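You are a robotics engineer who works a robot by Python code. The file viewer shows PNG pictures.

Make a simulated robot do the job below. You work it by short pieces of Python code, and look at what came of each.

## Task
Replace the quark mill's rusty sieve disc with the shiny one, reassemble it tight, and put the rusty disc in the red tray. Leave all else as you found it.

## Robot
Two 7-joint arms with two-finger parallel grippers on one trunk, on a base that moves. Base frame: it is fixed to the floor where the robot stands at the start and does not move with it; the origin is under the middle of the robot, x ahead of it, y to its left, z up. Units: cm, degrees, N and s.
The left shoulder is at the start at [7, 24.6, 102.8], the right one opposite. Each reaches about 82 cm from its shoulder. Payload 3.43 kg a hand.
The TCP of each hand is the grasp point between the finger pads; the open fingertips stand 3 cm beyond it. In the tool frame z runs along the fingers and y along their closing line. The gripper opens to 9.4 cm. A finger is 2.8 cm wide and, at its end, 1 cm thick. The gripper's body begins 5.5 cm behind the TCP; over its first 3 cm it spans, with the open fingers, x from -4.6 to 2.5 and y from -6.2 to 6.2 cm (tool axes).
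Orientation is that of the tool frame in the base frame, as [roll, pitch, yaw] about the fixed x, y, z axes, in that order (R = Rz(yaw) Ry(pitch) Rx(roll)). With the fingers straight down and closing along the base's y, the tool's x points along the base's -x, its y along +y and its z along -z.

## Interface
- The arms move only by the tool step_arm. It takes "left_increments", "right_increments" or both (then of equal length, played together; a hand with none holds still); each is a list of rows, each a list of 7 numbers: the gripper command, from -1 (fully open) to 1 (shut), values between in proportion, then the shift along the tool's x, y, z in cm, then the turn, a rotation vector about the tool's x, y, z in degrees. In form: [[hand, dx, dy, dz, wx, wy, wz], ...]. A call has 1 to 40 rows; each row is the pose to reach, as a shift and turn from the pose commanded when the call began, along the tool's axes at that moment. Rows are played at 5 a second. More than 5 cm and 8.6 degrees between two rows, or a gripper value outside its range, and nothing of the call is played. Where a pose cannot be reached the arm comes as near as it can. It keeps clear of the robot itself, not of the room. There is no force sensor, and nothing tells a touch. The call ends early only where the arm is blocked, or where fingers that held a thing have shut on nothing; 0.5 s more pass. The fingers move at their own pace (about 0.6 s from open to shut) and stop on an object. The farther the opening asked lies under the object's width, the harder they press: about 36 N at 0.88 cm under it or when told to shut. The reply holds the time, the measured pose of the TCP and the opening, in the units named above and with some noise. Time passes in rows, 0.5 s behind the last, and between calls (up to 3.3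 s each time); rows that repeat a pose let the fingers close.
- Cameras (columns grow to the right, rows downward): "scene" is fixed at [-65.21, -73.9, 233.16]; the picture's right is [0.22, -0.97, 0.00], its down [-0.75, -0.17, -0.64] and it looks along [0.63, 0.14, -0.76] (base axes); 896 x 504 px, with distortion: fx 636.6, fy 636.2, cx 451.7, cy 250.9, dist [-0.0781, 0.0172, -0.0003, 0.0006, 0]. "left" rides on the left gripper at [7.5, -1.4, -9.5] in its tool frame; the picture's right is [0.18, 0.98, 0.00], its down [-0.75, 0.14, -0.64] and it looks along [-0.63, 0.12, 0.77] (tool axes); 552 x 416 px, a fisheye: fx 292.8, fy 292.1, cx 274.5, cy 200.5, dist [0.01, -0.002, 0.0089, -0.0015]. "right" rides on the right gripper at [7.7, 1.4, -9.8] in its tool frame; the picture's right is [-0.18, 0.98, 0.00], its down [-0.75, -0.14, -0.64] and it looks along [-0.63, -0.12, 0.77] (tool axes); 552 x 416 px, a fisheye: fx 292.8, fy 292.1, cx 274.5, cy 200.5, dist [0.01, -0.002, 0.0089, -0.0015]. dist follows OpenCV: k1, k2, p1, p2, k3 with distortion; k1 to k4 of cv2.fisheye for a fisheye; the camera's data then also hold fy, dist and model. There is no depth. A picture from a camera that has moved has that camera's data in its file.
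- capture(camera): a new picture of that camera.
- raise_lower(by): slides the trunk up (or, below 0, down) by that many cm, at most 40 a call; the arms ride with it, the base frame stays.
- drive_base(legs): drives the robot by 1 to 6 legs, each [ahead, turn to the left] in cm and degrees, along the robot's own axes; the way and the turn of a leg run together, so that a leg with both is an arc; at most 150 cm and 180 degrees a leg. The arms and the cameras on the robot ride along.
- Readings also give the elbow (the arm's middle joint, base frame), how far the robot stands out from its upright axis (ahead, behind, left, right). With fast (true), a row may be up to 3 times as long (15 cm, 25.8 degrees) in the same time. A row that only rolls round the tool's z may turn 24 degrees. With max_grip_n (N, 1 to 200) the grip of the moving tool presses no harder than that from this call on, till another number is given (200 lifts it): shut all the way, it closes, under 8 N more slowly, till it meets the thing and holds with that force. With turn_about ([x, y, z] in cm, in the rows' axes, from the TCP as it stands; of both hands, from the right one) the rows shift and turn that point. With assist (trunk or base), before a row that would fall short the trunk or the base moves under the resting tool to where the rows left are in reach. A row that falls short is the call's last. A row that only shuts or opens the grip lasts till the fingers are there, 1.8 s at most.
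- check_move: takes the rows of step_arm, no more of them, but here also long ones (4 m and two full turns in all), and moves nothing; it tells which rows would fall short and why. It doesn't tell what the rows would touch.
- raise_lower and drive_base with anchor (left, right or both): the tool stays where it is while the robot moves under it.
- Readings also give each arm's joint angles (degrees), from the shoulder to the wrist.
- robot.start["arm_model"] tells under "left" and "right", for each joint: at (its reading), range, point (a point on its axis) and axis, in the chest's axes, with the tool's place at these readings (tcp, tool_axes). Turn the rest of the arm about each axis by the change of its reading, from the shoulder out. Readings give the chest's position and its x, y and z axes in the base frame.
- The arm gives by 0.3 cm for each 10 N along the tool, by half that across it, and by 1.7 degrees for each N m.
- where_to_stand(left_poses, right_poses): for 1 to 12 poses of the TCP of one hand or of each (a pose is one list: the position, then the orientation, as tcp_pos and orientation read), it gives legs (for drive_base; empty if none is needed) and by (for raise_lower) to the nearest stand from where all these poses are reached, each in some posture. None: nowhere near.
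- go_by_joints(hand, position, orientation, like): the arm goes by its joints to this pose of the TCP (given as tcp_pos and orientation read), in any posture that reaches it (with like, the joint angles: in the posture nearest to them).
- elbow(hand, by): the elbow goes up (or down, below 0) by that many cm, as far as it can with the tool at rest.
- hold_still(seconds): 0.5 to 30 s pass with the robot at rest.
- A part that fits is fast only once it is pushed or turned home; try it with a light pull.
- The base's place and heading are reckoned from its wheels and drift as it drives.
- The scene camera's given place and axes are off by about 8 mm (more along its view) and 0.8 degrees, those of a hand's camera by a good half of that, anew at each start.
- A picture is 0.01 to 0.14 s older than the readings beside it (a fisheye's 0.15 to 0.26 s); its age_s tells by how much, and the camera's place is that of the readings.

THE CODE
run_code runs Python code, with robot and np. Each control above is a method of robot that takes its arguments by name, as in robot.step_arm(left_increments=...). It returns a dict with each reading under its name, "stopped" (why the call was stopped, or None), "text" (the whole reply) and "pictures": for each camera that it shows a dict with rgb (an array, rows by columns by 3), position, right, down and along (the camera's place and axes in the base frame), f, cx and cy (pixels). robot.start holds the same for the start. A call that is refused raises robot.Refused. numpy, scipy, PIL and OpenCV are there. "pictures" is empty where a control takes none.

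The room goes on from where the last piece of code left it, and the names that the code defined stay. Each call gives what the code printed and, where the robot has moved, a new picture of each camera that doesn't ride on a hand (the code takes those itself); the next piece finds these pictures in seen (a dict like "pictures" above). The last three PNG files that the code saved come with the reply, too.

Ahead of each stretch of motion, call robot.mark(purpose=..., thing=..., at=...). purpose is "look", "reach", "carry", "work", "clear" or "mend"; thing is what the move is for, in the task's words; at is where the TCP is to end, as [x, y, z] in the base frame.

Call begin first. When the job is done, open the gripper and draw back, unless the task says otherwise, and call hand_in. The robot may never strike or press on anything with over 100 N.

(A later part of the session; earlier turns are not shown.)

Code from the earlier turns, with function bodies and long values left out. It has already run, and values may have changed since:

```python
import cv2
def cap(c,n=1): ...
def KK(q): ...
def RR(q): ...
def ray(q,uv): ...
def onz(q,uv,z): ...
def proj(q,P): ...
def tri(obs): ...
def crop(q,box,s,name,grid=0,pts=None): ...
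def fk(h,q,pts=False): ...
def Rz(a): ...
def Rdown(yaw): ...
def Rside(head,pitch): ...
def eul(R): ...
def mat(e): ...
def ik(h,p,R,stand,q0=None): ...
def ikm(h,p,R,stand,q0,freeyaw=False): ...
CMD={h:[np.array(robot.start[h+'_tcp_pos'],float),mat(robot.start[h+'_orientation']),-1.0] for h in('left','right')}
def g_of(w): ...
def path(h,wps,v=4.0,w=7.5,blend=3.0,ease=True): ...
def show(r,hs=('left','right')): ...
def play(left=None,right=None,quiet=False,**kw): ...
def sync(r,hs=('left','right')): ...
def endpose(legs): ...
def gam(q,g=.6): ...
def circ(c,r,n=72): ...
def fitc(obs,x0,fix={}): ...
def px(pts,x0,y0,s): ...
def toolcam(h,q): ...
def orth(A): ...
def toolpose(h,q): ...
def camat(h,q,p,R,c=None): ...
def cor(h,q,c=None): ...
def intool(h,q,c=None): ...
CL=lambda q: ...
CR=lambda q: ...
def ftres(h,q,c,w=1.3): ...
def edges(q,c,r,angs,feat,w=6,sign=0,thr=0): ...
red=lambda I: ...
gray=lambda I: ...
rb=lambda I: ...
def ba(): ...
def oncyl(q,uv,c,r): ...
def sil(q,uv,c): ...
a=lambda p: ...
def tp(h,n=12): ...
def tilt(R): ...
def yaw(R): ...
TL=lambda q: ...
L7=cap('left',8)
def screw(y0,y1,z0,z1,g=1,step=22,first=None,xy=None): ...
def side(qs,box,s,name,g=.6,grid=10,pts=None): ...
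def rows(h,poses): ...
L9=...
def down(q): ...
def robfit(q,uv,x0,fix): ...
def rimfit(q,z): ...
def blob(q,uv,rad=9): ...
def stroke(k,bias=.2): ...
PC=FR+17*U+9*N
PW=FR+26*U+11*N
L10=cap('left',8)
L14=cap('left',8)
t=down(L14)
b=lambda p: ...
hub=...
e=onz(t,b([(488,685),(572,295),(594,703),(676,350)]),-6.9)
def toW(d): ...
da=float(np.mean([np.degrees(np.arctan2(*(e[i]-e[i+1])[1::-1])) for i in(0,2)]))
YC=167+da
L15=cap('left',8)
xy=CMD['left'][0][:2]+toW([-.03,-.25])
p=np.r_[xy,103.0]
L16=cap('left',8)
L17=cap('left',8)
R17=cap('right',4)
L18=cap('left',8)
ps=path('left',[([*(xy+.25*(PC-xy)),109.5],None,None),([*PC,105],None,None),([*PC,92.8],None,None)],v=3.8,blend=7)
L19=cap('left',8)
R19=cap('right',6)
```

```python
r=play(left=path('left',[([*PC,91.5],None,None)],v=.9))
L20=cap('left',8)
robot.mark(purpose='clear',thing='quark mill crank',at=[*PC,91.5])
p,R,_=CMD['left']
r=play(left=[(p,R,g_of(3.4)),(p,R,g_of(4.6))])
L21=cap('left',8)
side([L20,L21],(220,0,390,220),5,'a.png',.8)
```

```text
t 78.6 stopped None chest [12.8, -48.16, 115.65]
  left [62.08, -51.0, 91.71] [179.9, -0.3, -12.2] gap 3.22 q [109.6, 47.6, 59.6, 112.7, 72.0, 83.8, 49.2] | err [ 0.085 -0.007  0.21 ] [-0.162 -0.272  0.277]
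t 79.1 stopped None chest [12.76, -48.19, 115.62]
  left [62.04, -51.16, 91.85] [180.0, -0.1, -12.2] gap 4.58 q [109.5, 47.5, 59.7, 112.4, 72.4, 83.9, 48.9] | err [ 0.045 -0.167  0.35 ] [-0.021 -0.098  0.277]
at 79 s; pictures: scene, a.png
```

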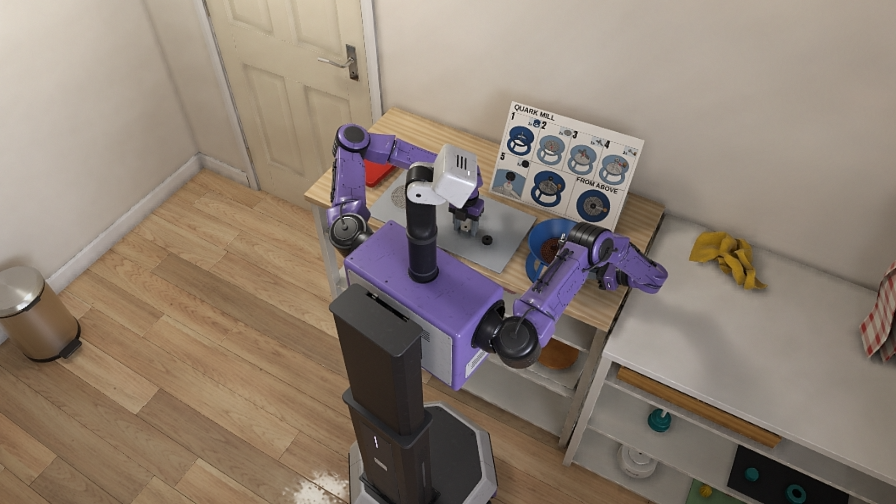

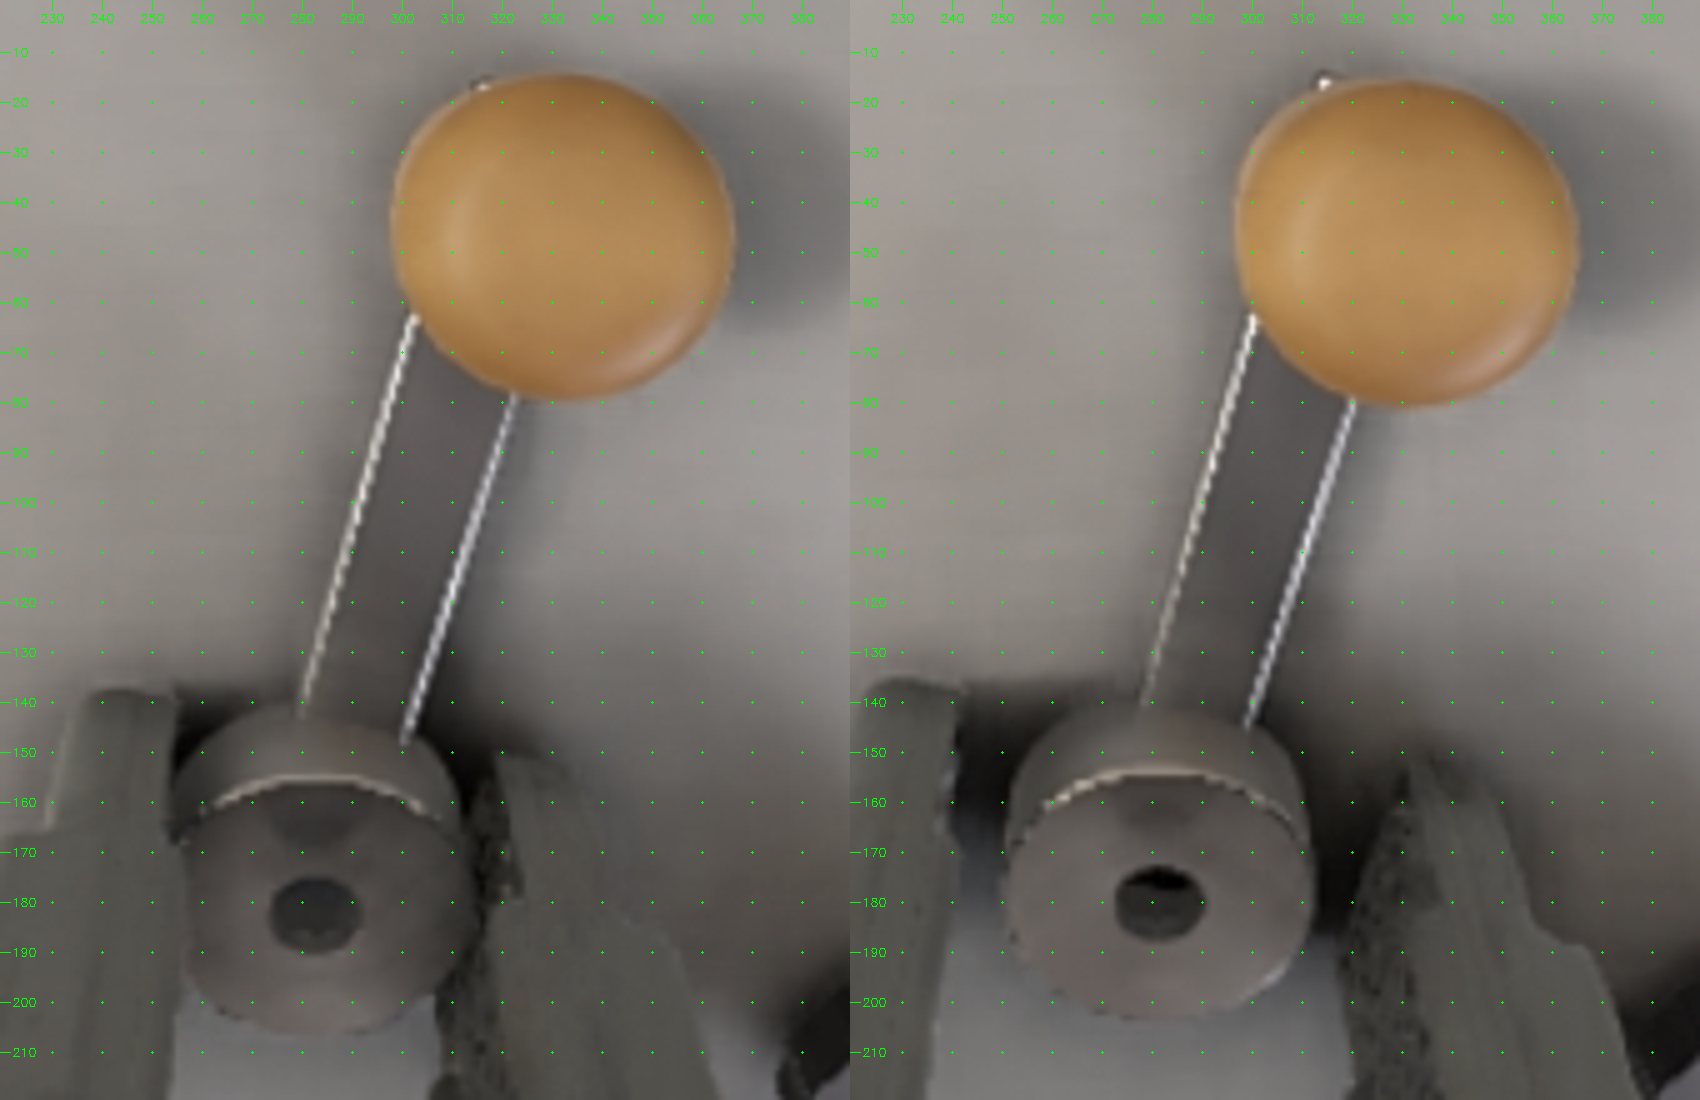

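```python
M2=np.array([54.18,-80.33]);YW=167.5
robot.mark(purpose='reach',thing='quark mill wiper',at=[*M2,101])
ps=path('left',[([*PC,106],None,None),([*(M2+.3*(PC-M2)),109.5],Rdown(YW),g_of(4)),([*M2,109.5],None,None),([*M2,101.0],None,None)],v=3.8,blend=6)
print(np.array([p for p,_,_ in ps])[-9:])
r=play(left=ps);L22=cap('left',8)
def ransac_circ(t,uv,z,r0,tol=.05):
    rng=np.random.default_rng(0);best=None;Q=onz(t,uv,z)[:,:2]
    for it in range(400):
        i=rng.choice(len(Q),3,replace=False);A=np.c_[2*Q[i],np.ones(3)]
        if abs(np.linalg.det(A))<r0*r0*.5: continue
        s=np.linalg.solve(A,(Q[i]**2).sum(1));rr=np.sqrt(s[2]+s[:2]@s[:2]);d=np.abs(np.linalg.norm(Q-s[:2],axis=1)-rr);sc=np.minimum(d,tol).sum()
        if best is None or sc<best[0]: best=(sc,d<tol)
    return uv[best[1]]
def rimfit(q,z,c=(0,0),dbg=False):
    t=down(q);x=[c[0],c[1],z,9.4]
    for w in(7,2.5):
        uv=edges(t,x[:3],9.4,np.arange(0,360,1.5),red,w,1,7)
        I=q['rgb'].astype(float);inn=proj(t,np.array(x[:3])+(onz(t,uv,x[2])-x[:3])*.965);ii=np.clip(np.round(inn).astype(int),0,[551,415]);col=I[ii[:,1],ii[:,0]]
        uv=uv[(col[:,2]>1.25*col[:,0])&(col[:,1]>col[:,0])]
        uv=ransac_circ(t,uv,x[2],9.4);x,e=fitc([(t,uv)],x,{3:9.4})
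    return (x,e,len(uv),uv) if dbg else (x,e,len(uv))
for n,q,z in[('L7',L7,-5.5),('L9',L9,-5.6),('L10',L10,-9.3),('L14',L14,-8.3),('L15',L15,-4),('L16',L16,-3.8),('L17',L17,-5.8),('L18',L18,-9.8),('L22',L22,-1.9)]: print(n,rimfit(q,z))
side([L22],(200,70,370,260),6,'a.png',pts=[proj(down(L22),circ([0,0,-1.1],1.15))]);side([L17,L22],(0,0,552,416),1.7,'b.png',.7,0,pts=[rimfit(L17,-5.8,dbg=1)[3],rimfit(L22,-1.9,dbg=1)[3]])
```

```text
[[ 58.229 -65.13  108.409]
 [ 57.32  -68.541 108.973]
 [ 56.408 -71.967 109.349]
 [ 55.49  -75.411 109.497]
 [ 54.683 -78.442 109.06 ]
 [ 54.252 -80.058 107.156]
 [ 54.18  -80.33  104.219]
 [ 54.18  -80.33  102.073]
 [ 54.18  -80.33  101.   ]]
t 83.0 stopped None chest [12.8, -48.16, 115.61]
  left [54.27, -80.13, 100.82] [179.8, 0.0, -12.6] gap 4.0 q [107.6, -9.0, 72.2, 59.7, 85.6, 98.2, 46.5] | err [ 0.09  0.2  -0.18] [-0.195  0.043 -0.1  ]
L7 (array([ 0.024,  0.014, -5.56 ,  9.4  ]), 0.016, 130)
L9 (array([ 0.031,  0.012, -5.661,  9.4  ]), 0.017, 123)
L10 (array([ 0.03 , -0.221, -9.311,  9.4  ]), 0.02, 137)
L14 (array([ 0.286,  0.276, -8.422,  9.4  ]), 0.02, 121)
L15 (array([-0.02 , -0.322, -4.04 ,  9.4  ]), 0.018, 119)
L16 (array([ 0.036, -0.09 , -3.801,  9.4  ]), 0.016, 99)
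L17 (array([ 0.096, -0.016, -5.742,  9.4  ]), 0.017, 119)
L18 (array([-0.003,  0.004, -9.503,  9.4  ]), 0.022, 122)
L22 (array([ 0.094,  0.057, -1.78 ,  9.4  ]), 0.011, 80)
at 83 s; pictures: scene, a.png, b.png
```

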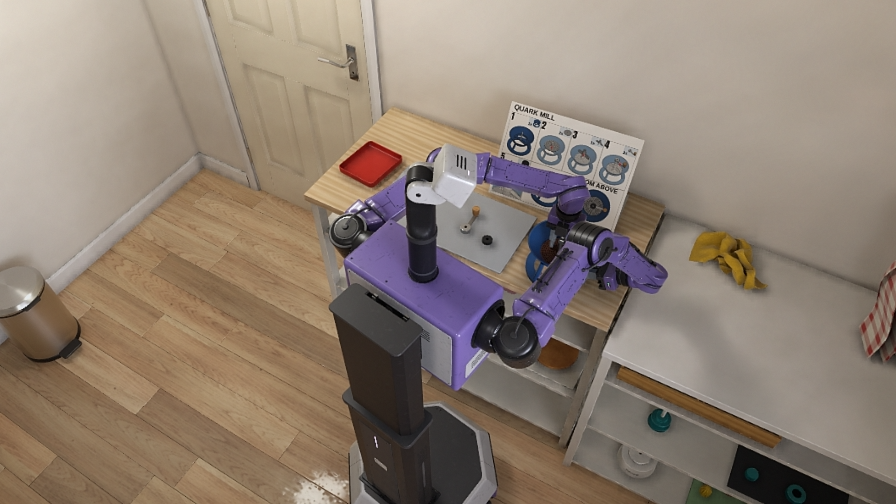

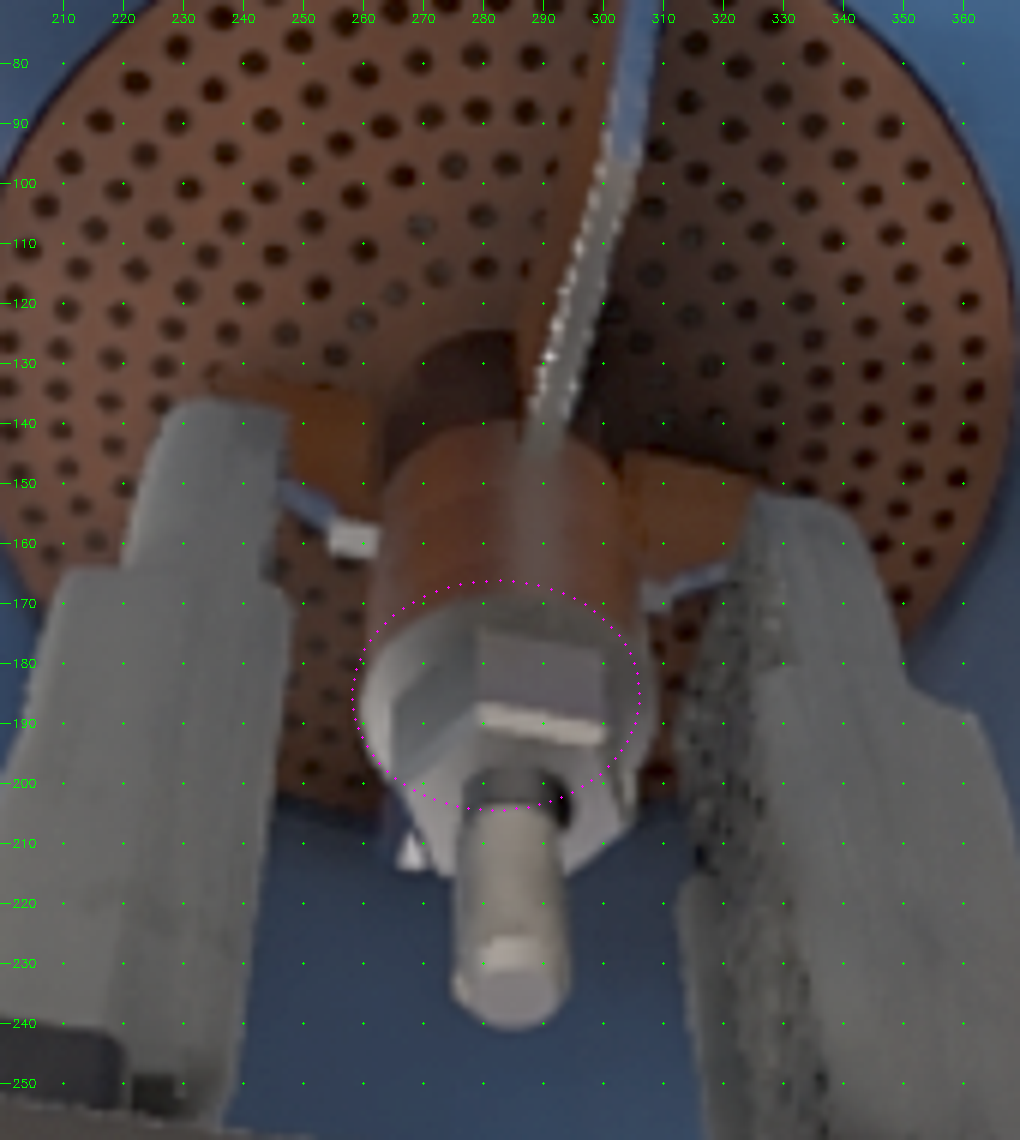

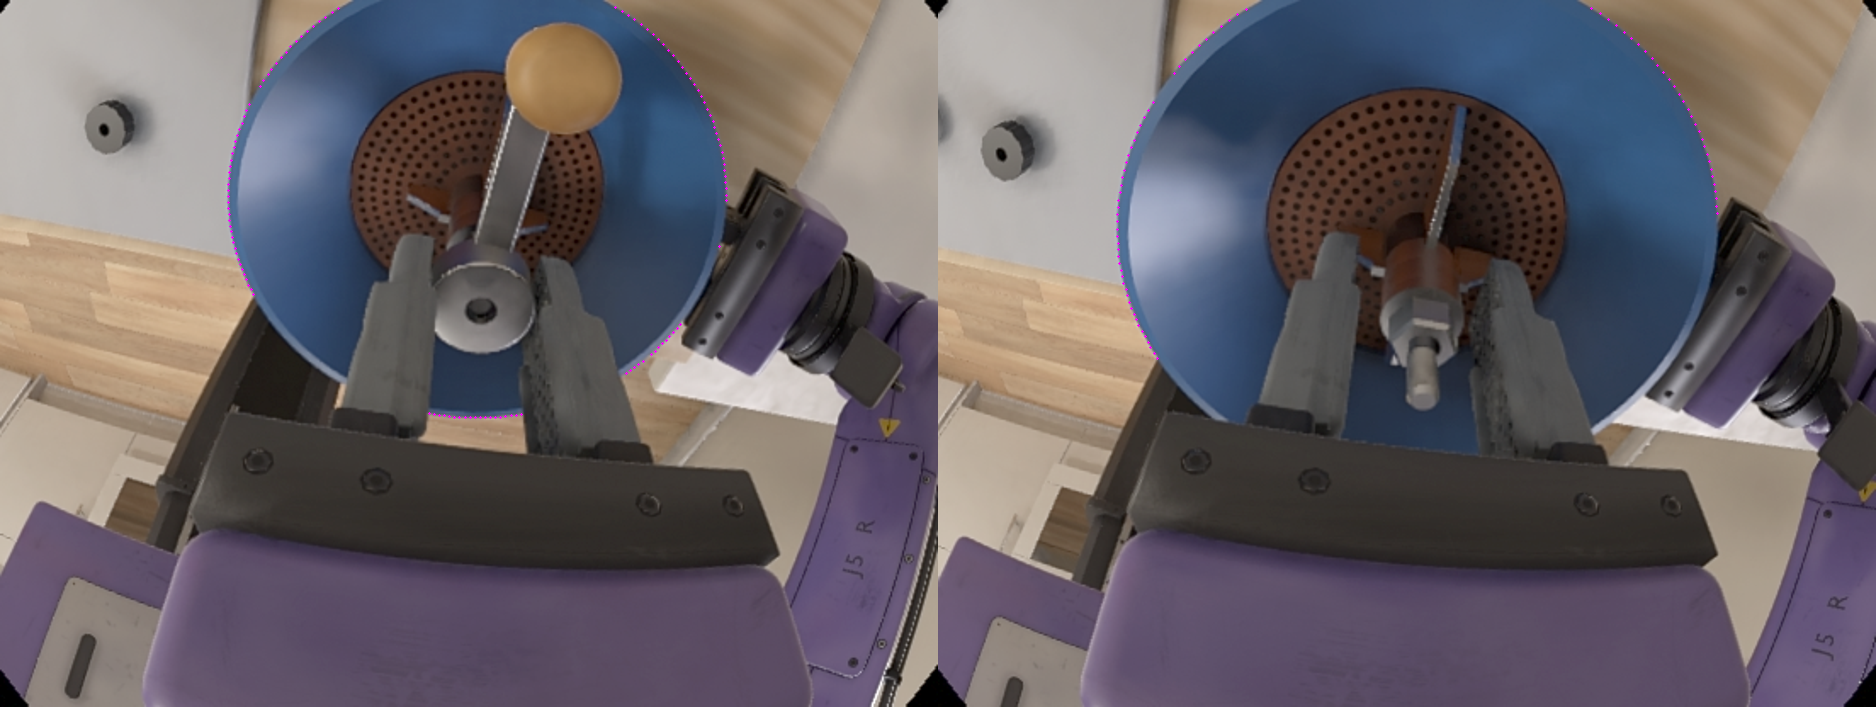

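```python
p,R,_=CMD['left'];xy=p[:2]+toW([.05,.04]);p=np.r_[xy,p[2]]
r=play(left=[(p,R,1)])
L23=cap('left',8);print(rimfit(L23,-1.8))
robot.mark(purpose='carry',thing='quark mill wiper',at=[*PW,94])
r=play(left=path('left',[([*xy,110.5],None,None)],v=1.6))
L24=cap('left',8);print(rimfit(L24,-11.2));R24=cap('right',6);XYW=xy.copy()
side([L23,L24],(215,40,355,240),6,'a.png');side([L24,R24],(0,0,552,416),1.5,'b.png',.7,0)
```

```text
t 83.9 stopped None chest [12.81, -48.17, 115.61]
  left [54.25, -80.1, 100.96] [179.8, 0.0, -12.6] gap 3.12 q [107.7, -8.9, 72.2, 59.8, 85.6, 98.2, 46.5] | err [ 0.127  0.258 -0.04 ] [-0.195  0.043 -0.1  ]
(array([ 0.11 ,  0.086, -1.634,  9.4  ]), 0.01, 79)
t 86.1 stopped None chest [12.81, -48.17, 115.61]
  left [54.19, -80.27, 110.55] [179.9, 0.0, -12.6] gap 3.12 q [117.0, -11.2, 74.2, 52.4, 87.9, 110.3, 36.8] | err [0.067 0.088 0.05 ] [-0.098  0.022 -0.1  ]
(array([ -0.056,  -0.033, -11.274,   9.4  ]), 0.015, 93)
at 86 s; pictures: scene, a.png, b.png
```

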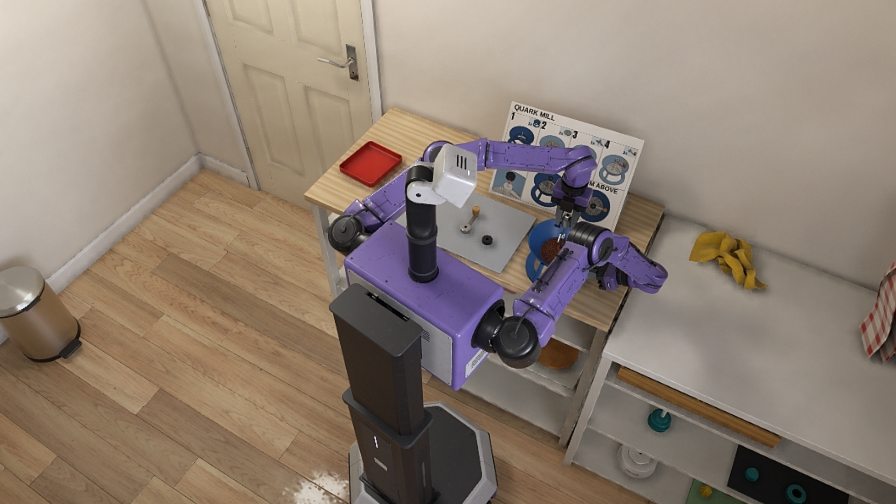

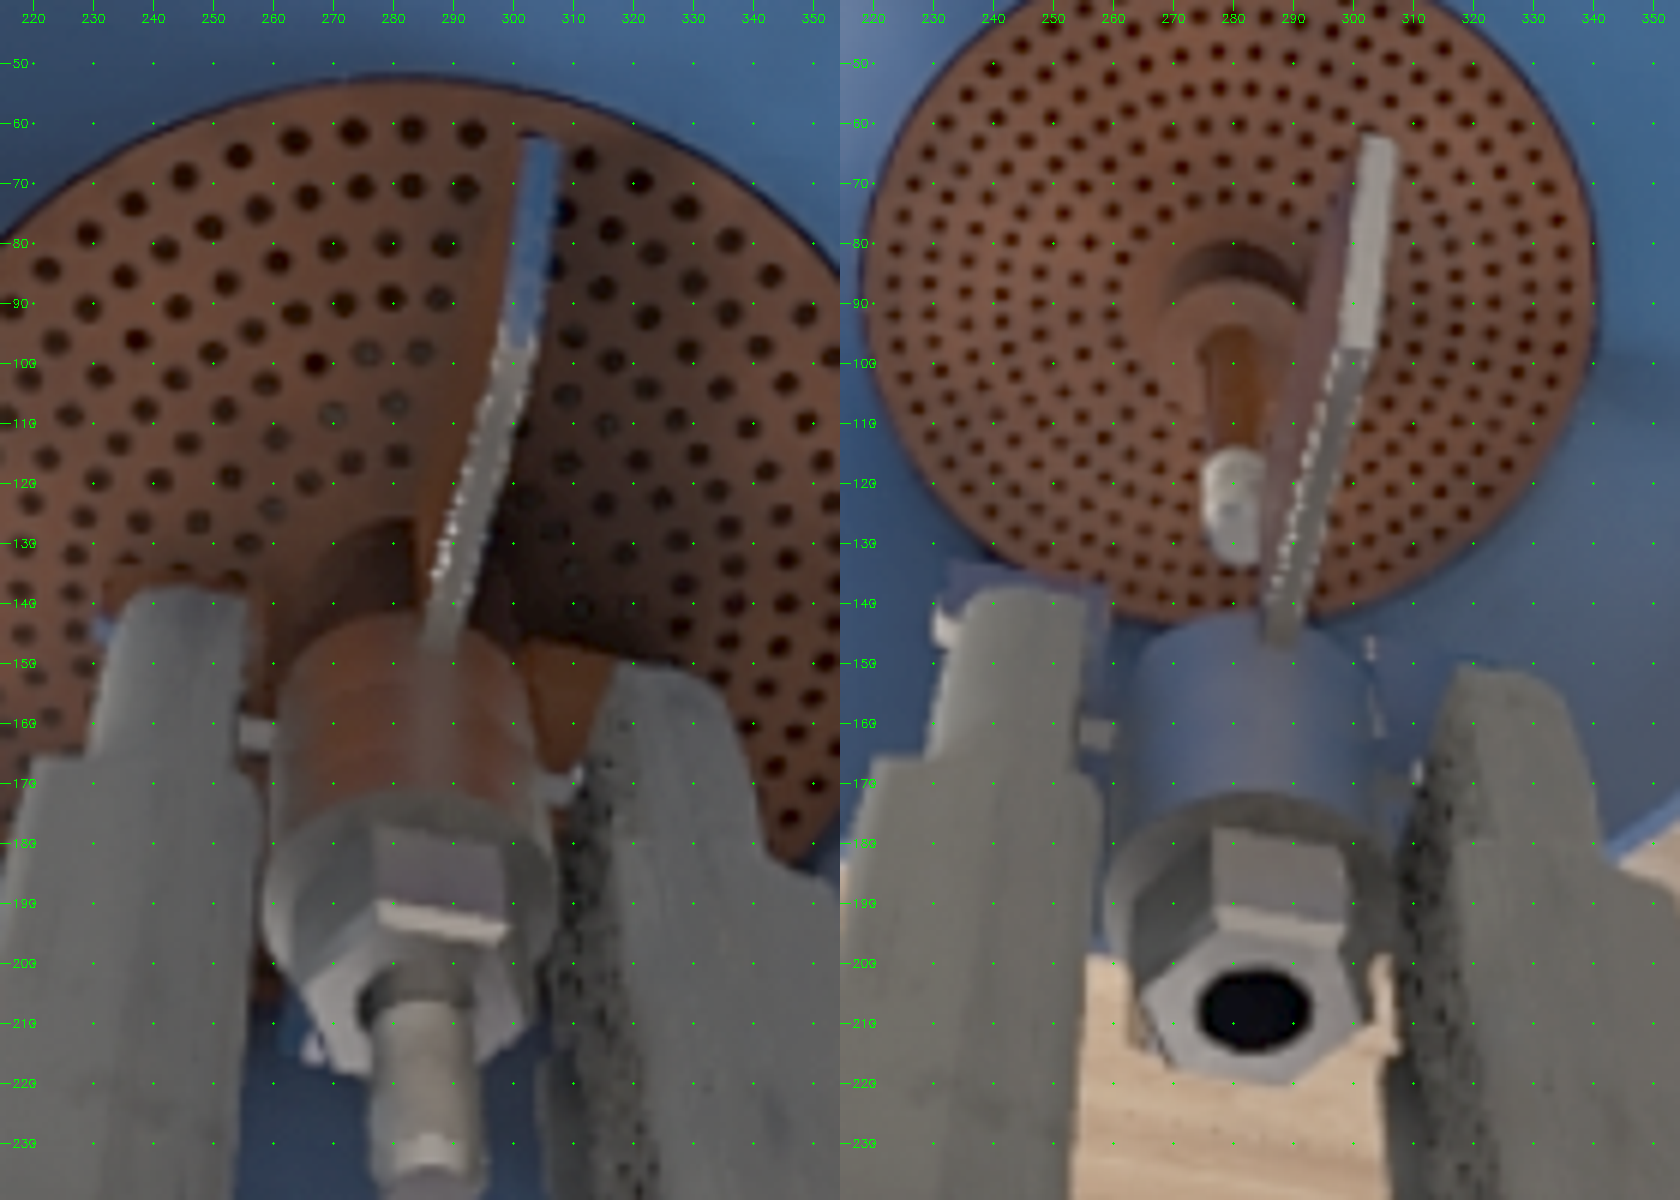

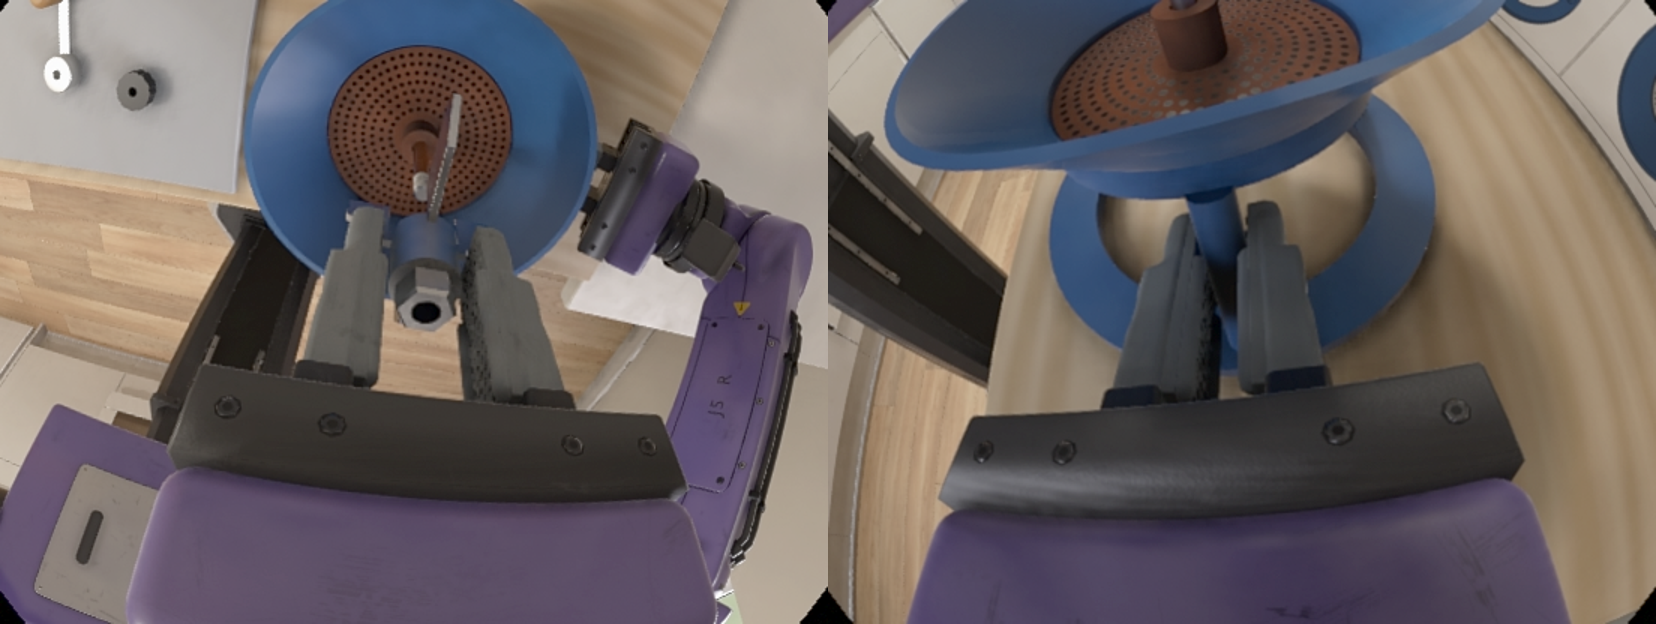

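```python
L25=cap('left',8)
def shift(qa,qb,box):
    x0,y0,x1,y1=box;A=gray(qa['rgb'].astype(np.float32))[y0:y1,x0:x1].copy();B=gray(qb['rgb'].astype(np.float32))[y0:y1,x0:x1].copy()
    cc,W=cv2.findTransformECC(A,B,np.eye(2,3,dtype=np.float32),cv2.MOTION_TRANSLATION,(3,100,1e-6),None,1);return W[:,2],round(cc,3)
print(shift(L23,L24,(266,168,304,198)),shift(L24,L25,(266,168,304,220)))
t=down(L24)
def onplane(t,uv,k,val=0):
    d=ray(t,uv);return t['position']+d*(val-t['position'][k])/d[k]
print('long blade knee',onplane(t,(300.5,97),1,0),'short top',onplane(t,(257,162),0,0.03),'bore',onplane(t,(283.5,208),0,.03))
print('L22 knee',onplane(t,(254,159),0,0.0),onplane(t,(312,170),0,0.0))
side([L25],(215,120,345,230),12,'a.png',pts=[proj(t,[[x,y,-3] for x in np.linspace(-1.27,1.27,21) for y in(-1.56,1.56)])])
```

```text
(array([0.199, 0.833], dtype=float32), 0.835) (array([-0.001, -0.001], dtype=float32), 1.0)
long blade knee [-4.161  0.    -2.262] short top [ 0.03  -1.329 -2.954] bore [0.03  0.047 0.439]
L22 knee [ 0.    -1.508 -3.157] [ 0.     1.668 -3.01 ]
at 86 s; pictures: a.png
```

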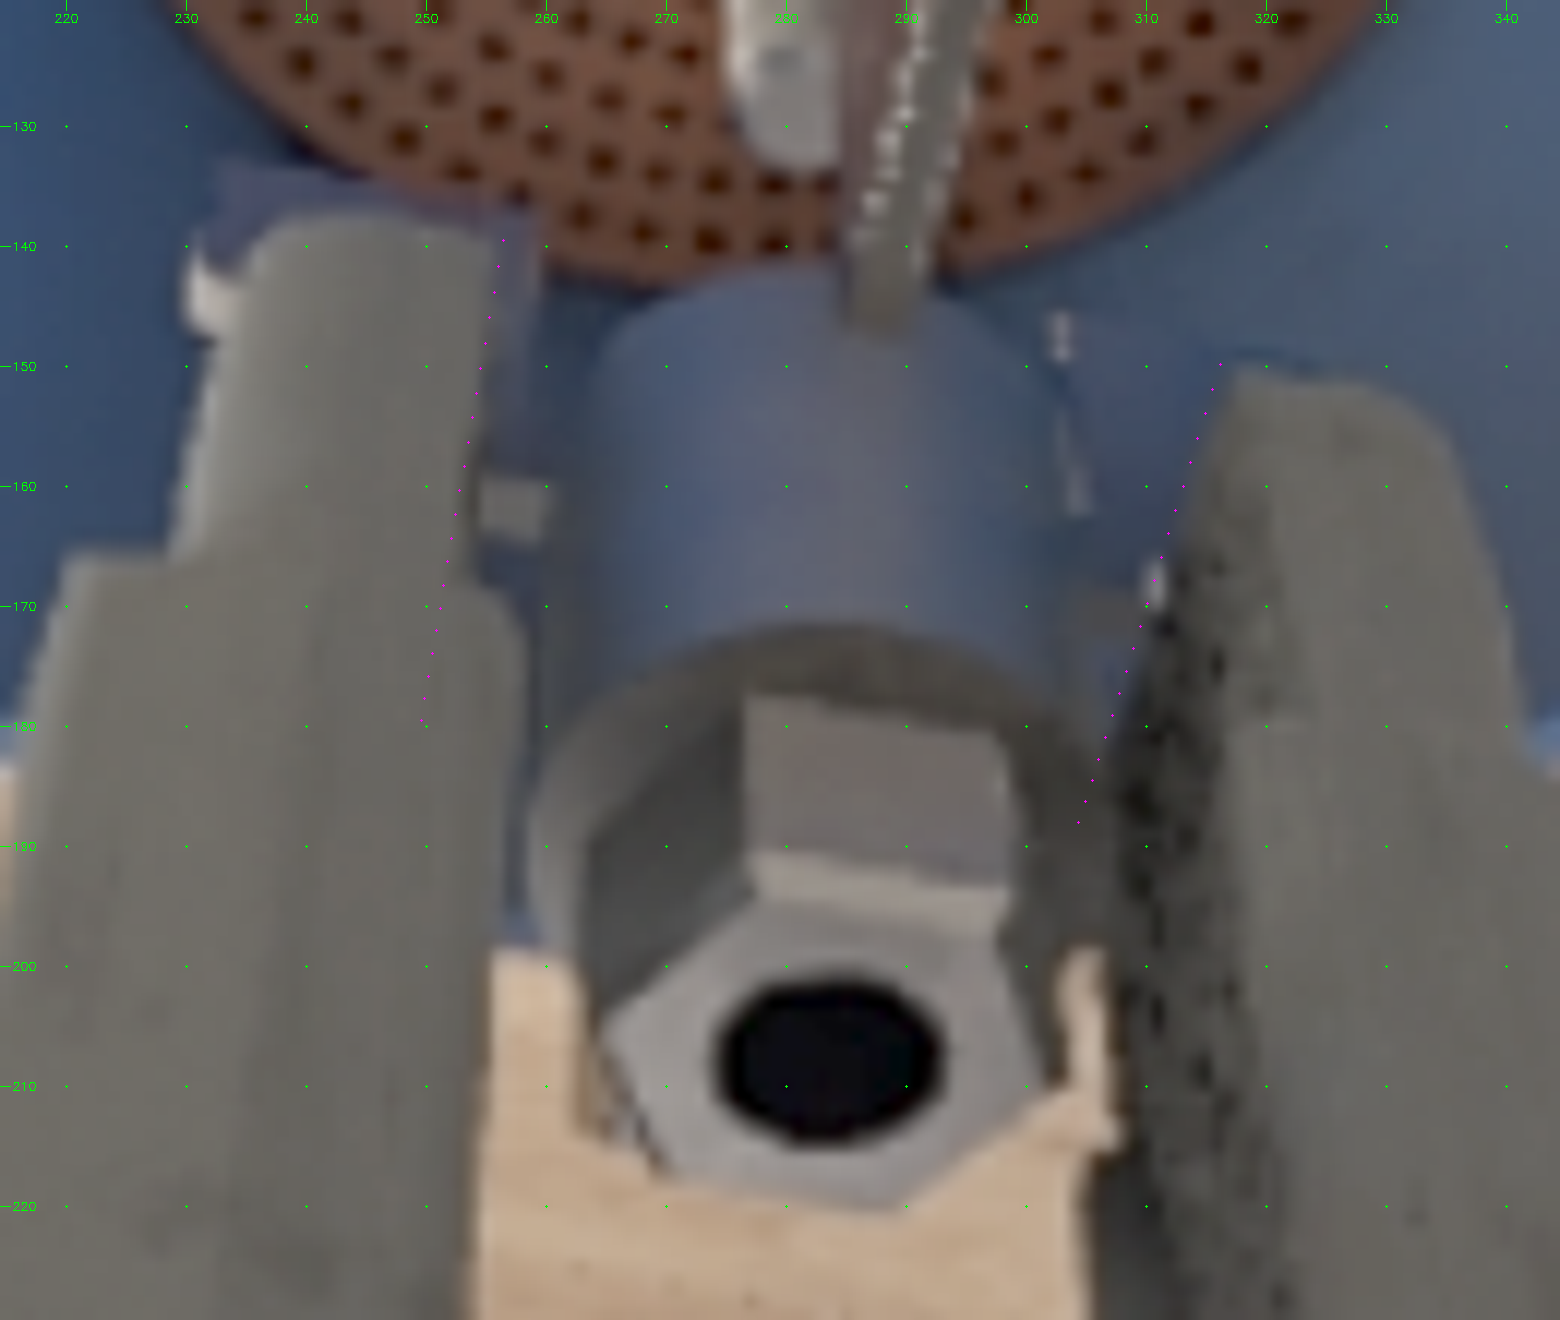

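```python
bb=onplane(t,(245,134.7),0,-0.1);print(bb)
zW=88.3-bb[2];print(zW)
ps=path('left',[([*(xy+.45*(PW-xy)),109],None,None),([*PW,102],None,None),([*PW,zW+1.0],None,None)],v=2.8,blend=7)
r=play(left=ps);L26=cap('left',6)
if r['left_finger_gap']>2 and not r['stopped']:
    print(onplane(t,(300.5,97),1,0),shift(L24,L26,(270,196,298,218)))
    dz=r['left_tcp_pos'][2]-CMD['left'][0][2]
    r=play(left=path('left',[([*PW,zW],None,None)],v=.7));L27=cap('left',6)
    side([L26,L27],(215,40,355,240),6,'a.png')
```

```text
[-0.1   -2.238 -5.592]
93.89172561939614
t 90.7 stopped None chest [12.85, -48.19, 115.65]
  left [66.55, -42.9, 94.88] [179.8, 0.0, -12.6] gap 3.12 q [118.1, 61.8, 54.7, 113.0, 71.6, 90.2, 31.9] | err [ 0.059  0.044 -0.012] [-0.195  0.043 -0.1  ]
[-4.161  0.    -2.262] (array([ 0.095, -0.07 ], dtype=float32), 0.961)
t 91.7 stopped None chest [12.82, -48.2, 115.67]
  left [66.58, -42.8, 94.24] [179.9, -0.2, -12.6] gap 3.12 q [117.2, 61.6, 54.5, 112.9, 71.3, 89.1, 32.5] | err [0.089 0.144 0.348] [-0.141 -0.173 -0.1  ]
at 92 s; pictures: scene, a.png
```

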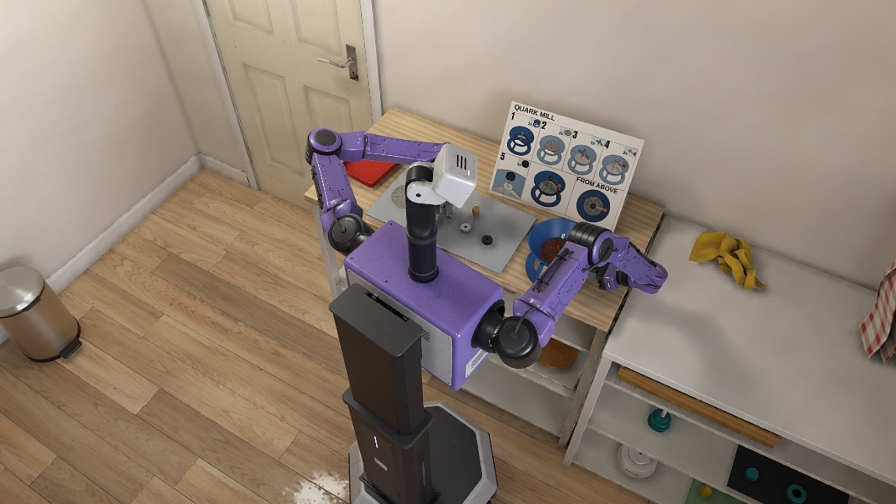

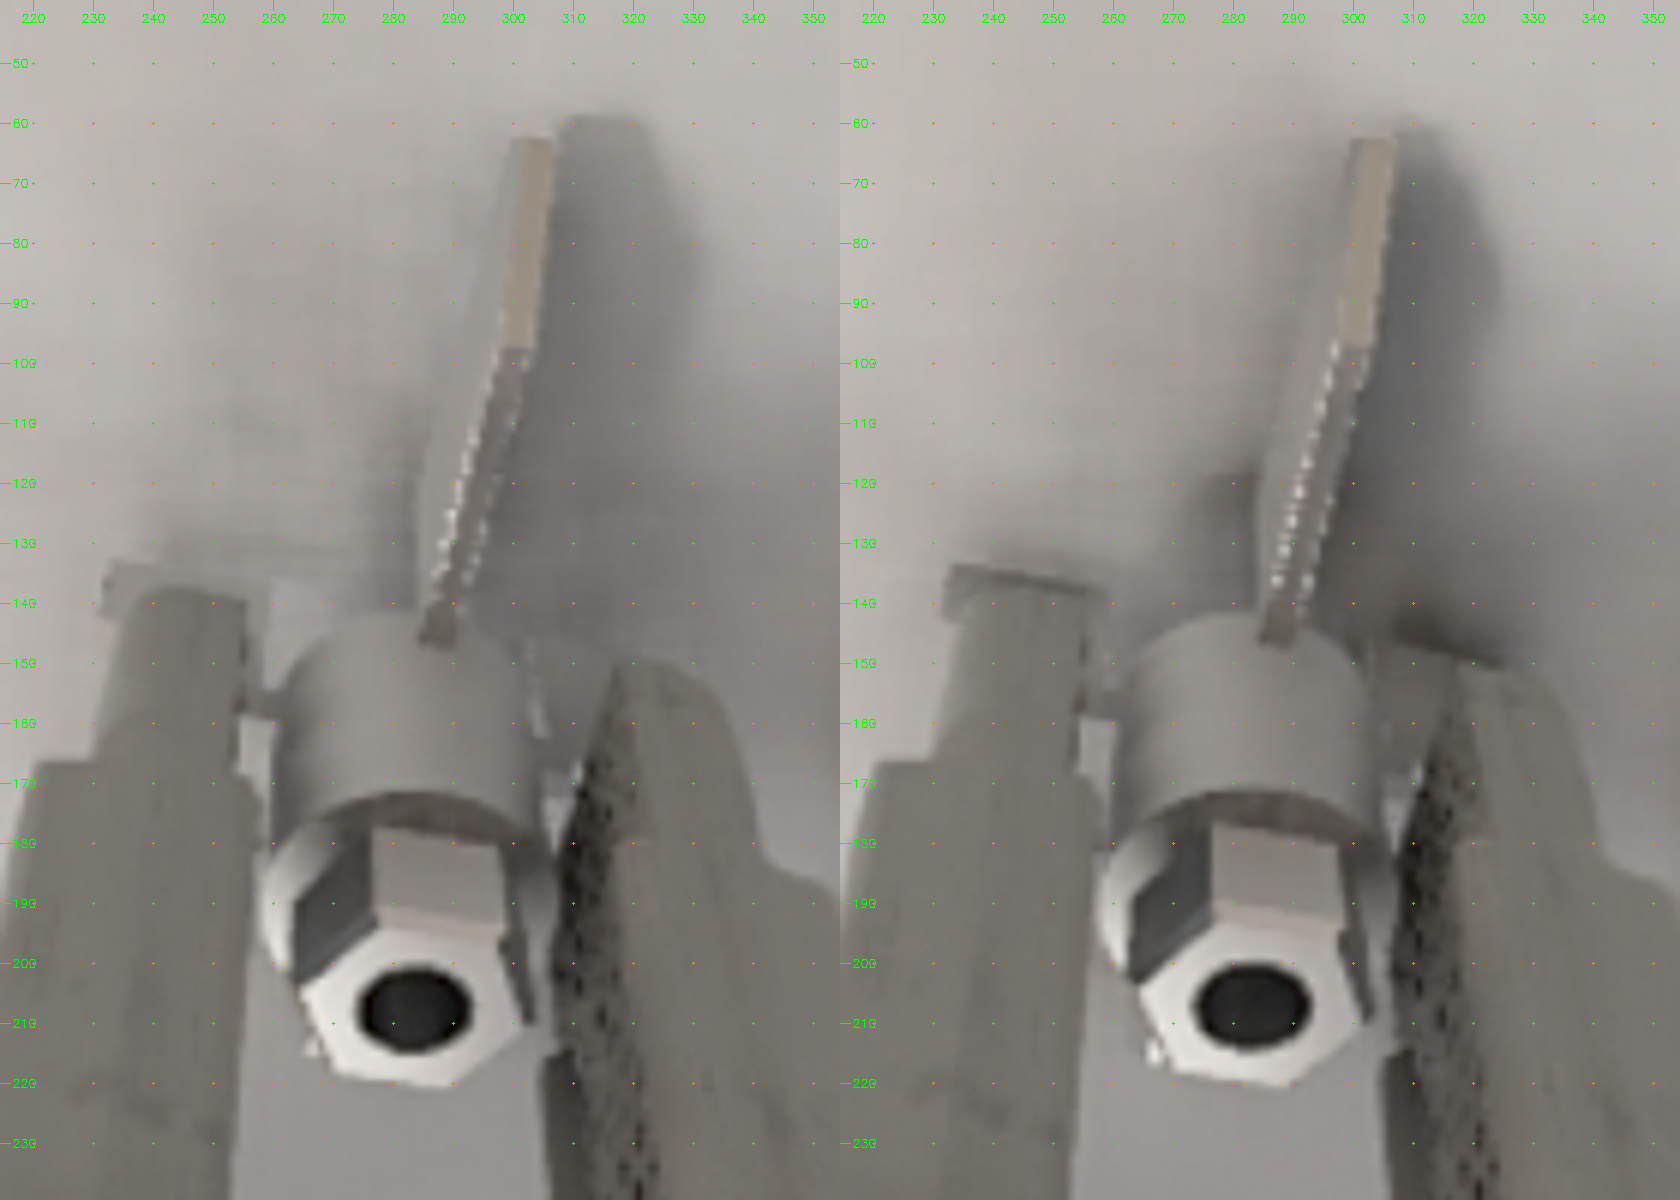

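```python
robot.mark(purpose='clear',thing='quark mill wiper',at=[*PW,zW])
p,R,_=CMD['left'];p=p+[0,0,.2]
r=play(left=[(p,R,g_of(4.4))]);L28=cap('left',6)
M2=XYW.copy()
robot.mark(purpose='reach',thing='rusty sieve disc',at=[*M2,98.8])
ps=path('left',[([*PW,107],None,None),([*(M2+.3*(PW-M2)),110],None,g_of(4)),([*M2,110.5],None,None),([*M2,98.85],None,None)],v=3.6,blend=4.5)
r=play(left=ps);L29=cap('left',8);R29=cap('right',6);print(rimfit(L29,.4))
side([L28,L29],(215,70,355,280),6,'a.png',pts=[None,proj(down(L29),circ([0,0,-1.55],1.15))]);side([L29,R29],(0,0,552,416),1.5,'b.png',.7,0)
```

```text
t 92.4 stopped None chest [12.84, -48.19, 115.65]
  left [66.49, -42.76, 94.02] [179.9, -0.1, -12.6] gap 4.43 q [117.2, 61.7, 54.4, 113.0, 71.2, 89.0, 32.5] | err [-0.001  0.184 -0.072] [-0.119 -0.076 -0.1  ]
t 96.9 stopped None chest [12.83, -48.2, 115.66]
  left [54.19, -80.29, 99.12] [-179.8, 0.0, -12.6] gap 4.12 q [105.9, -9.3, 71.2, 59.8, 85.2, 96.4, 47.6] | err [0.067 0.068 0.27 ] [ 0.195 -0.043 -0.1  ]
(array([ 0.123,  0.101, -0.036,  9.4  ]), 0.009, 80)
at 97 s; pictures: scene, a.png, b.png
```

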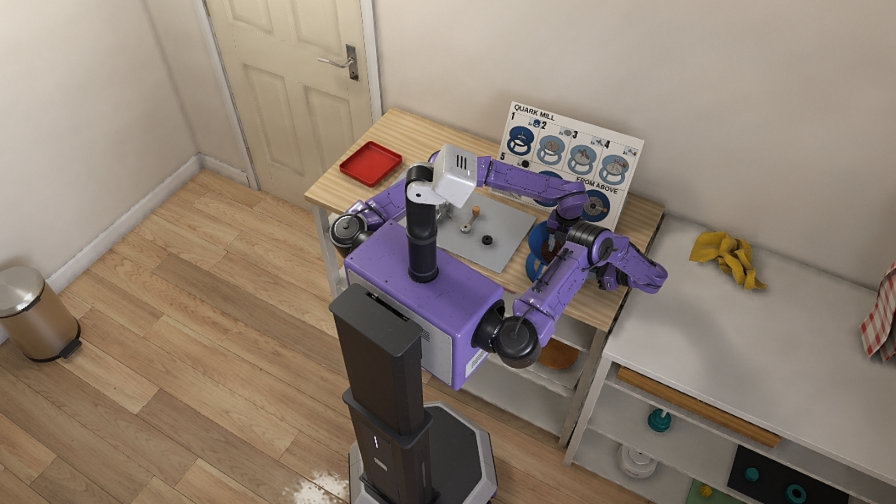

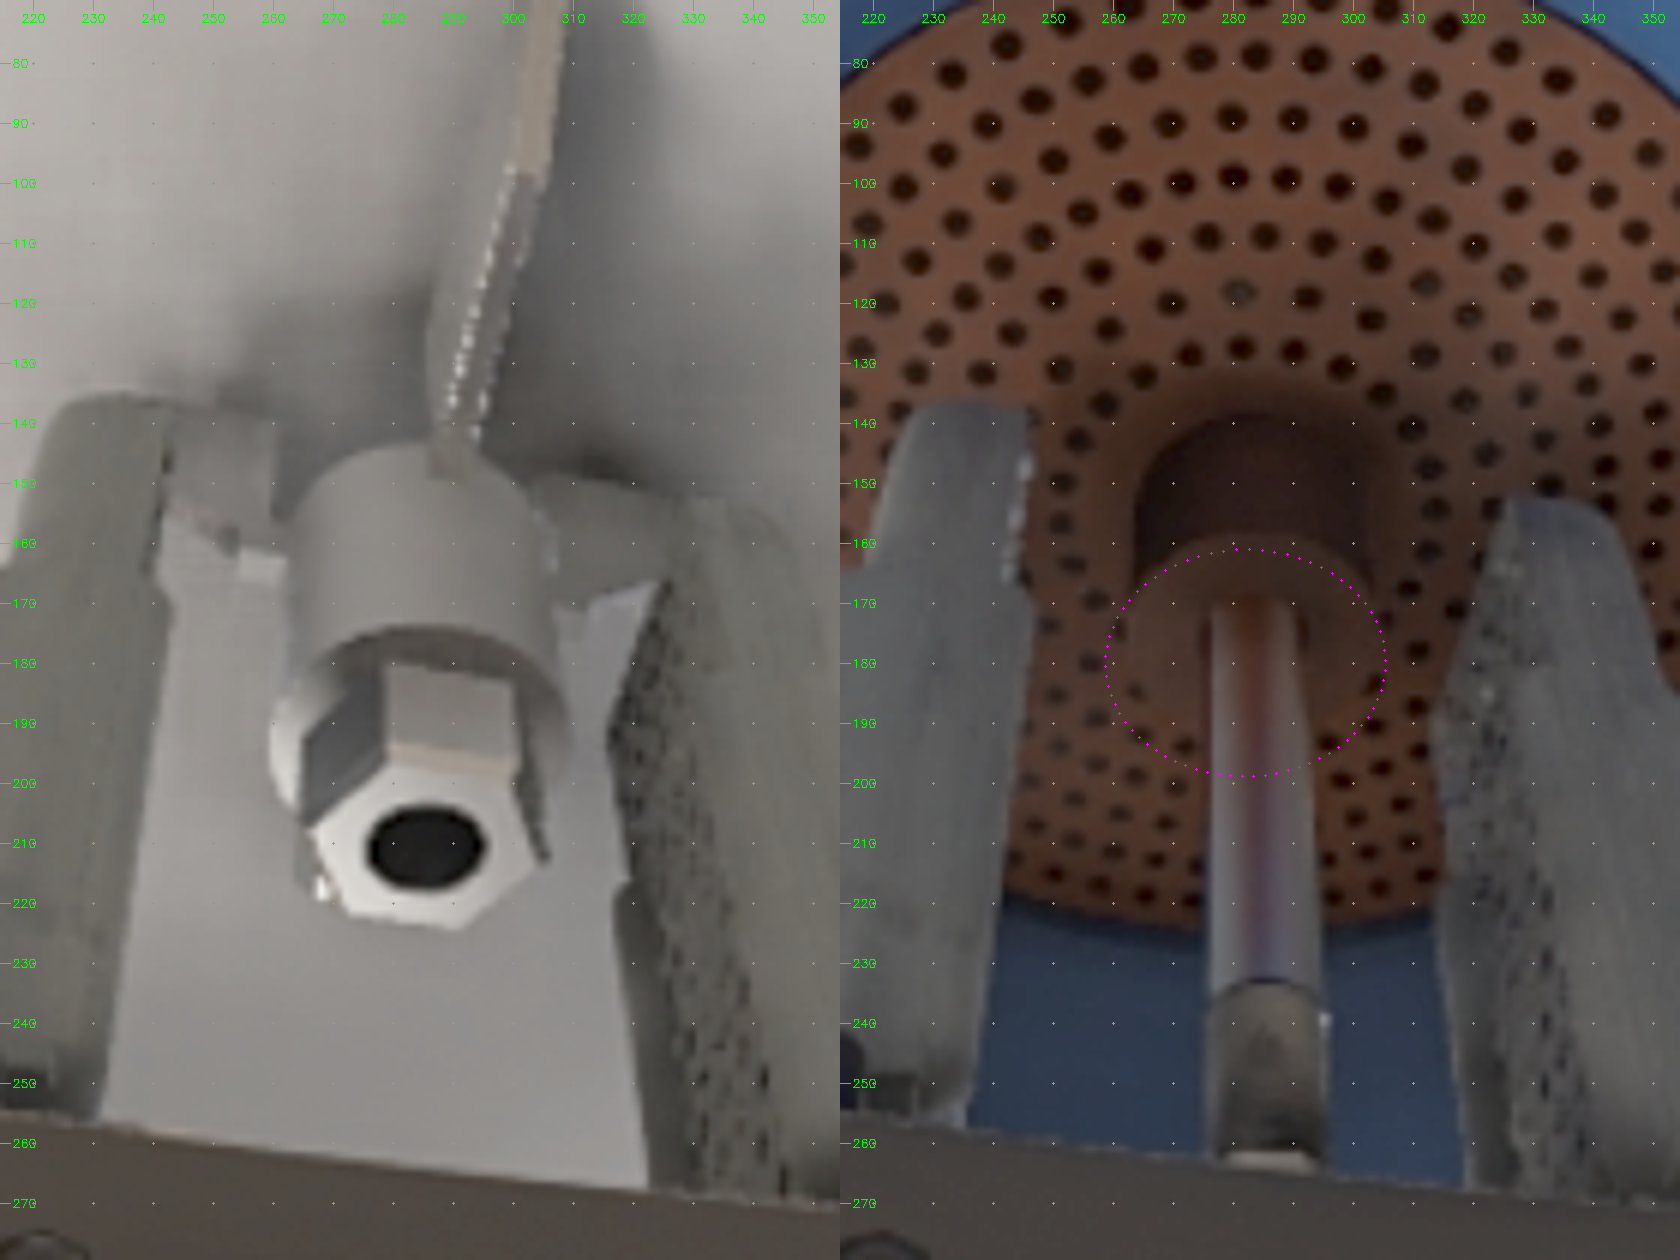

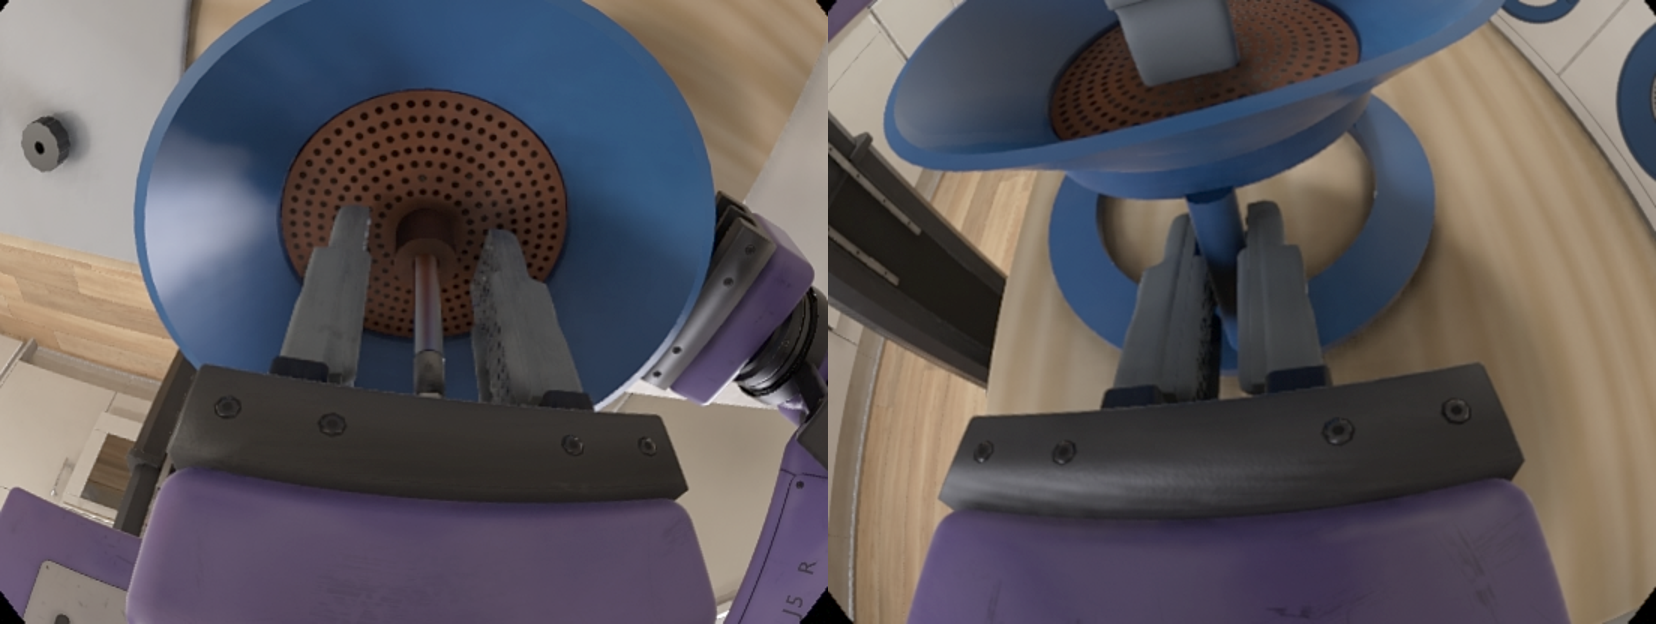

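```python
p,R,_=CMD['left'];xy=p[:2]+toW([.05,.05]);p=np.r_[xy,98.5]
r=play(left=[(p,R,g_of(3.2)),(p,R,1)])
L30=cap('left',8);print(rimfit(L30,.4));R30=cap('right',6);XYD=xy.copy()
robot.mark(purpose='carry',thing='rusty sieve disc',at=[84,-14,92.5])
r=play(left=path('left',[([*xy,101.5],None,None)],v=1.0))
L31=cap('left',8);f=rimfit(L31,-2.3);print(f);R31=cap('right',6)
side([L30,L31],(215,70,355,280),6,'a.png');side([L31,R31],(0,0,552,416),1.5,'b.png',.7,0)
```

```text
t 97.6 stopped None chest [12.8, -48.16, 115.67]
  left [54.2, -80.3, 99.1] [-179.8, 0.0, -12.6] gap 2.13 q [105.8, -9.4, 71.2, 59.6, 85.2, 96.3, 47.5] | err [0.137 0.096 0.6  ] [ 0.195 -0.043 -0.1  ]
(array([0.149, 0.044, 0.253, 9.4  ]), 0.007, 78)
t 99.1 stopped None chest [12.85, -48.19, 115.65]
  left [54.14, -80.41, 101.5] [-179.8, -0.1, -12.6] gap 2.13 q [108.3, -9.6, 72.1, 58.9, 85.9, 99.1, 45.8] | err [ 0.077 -0.014  0.   ] [ 0.173 -0.141 -0.1  ]
(array([ 0.087, -0.029, -2.115,  9.4  ]), 0.01, 84)
at 99 s; pictures: scene, a.png, b.png
```

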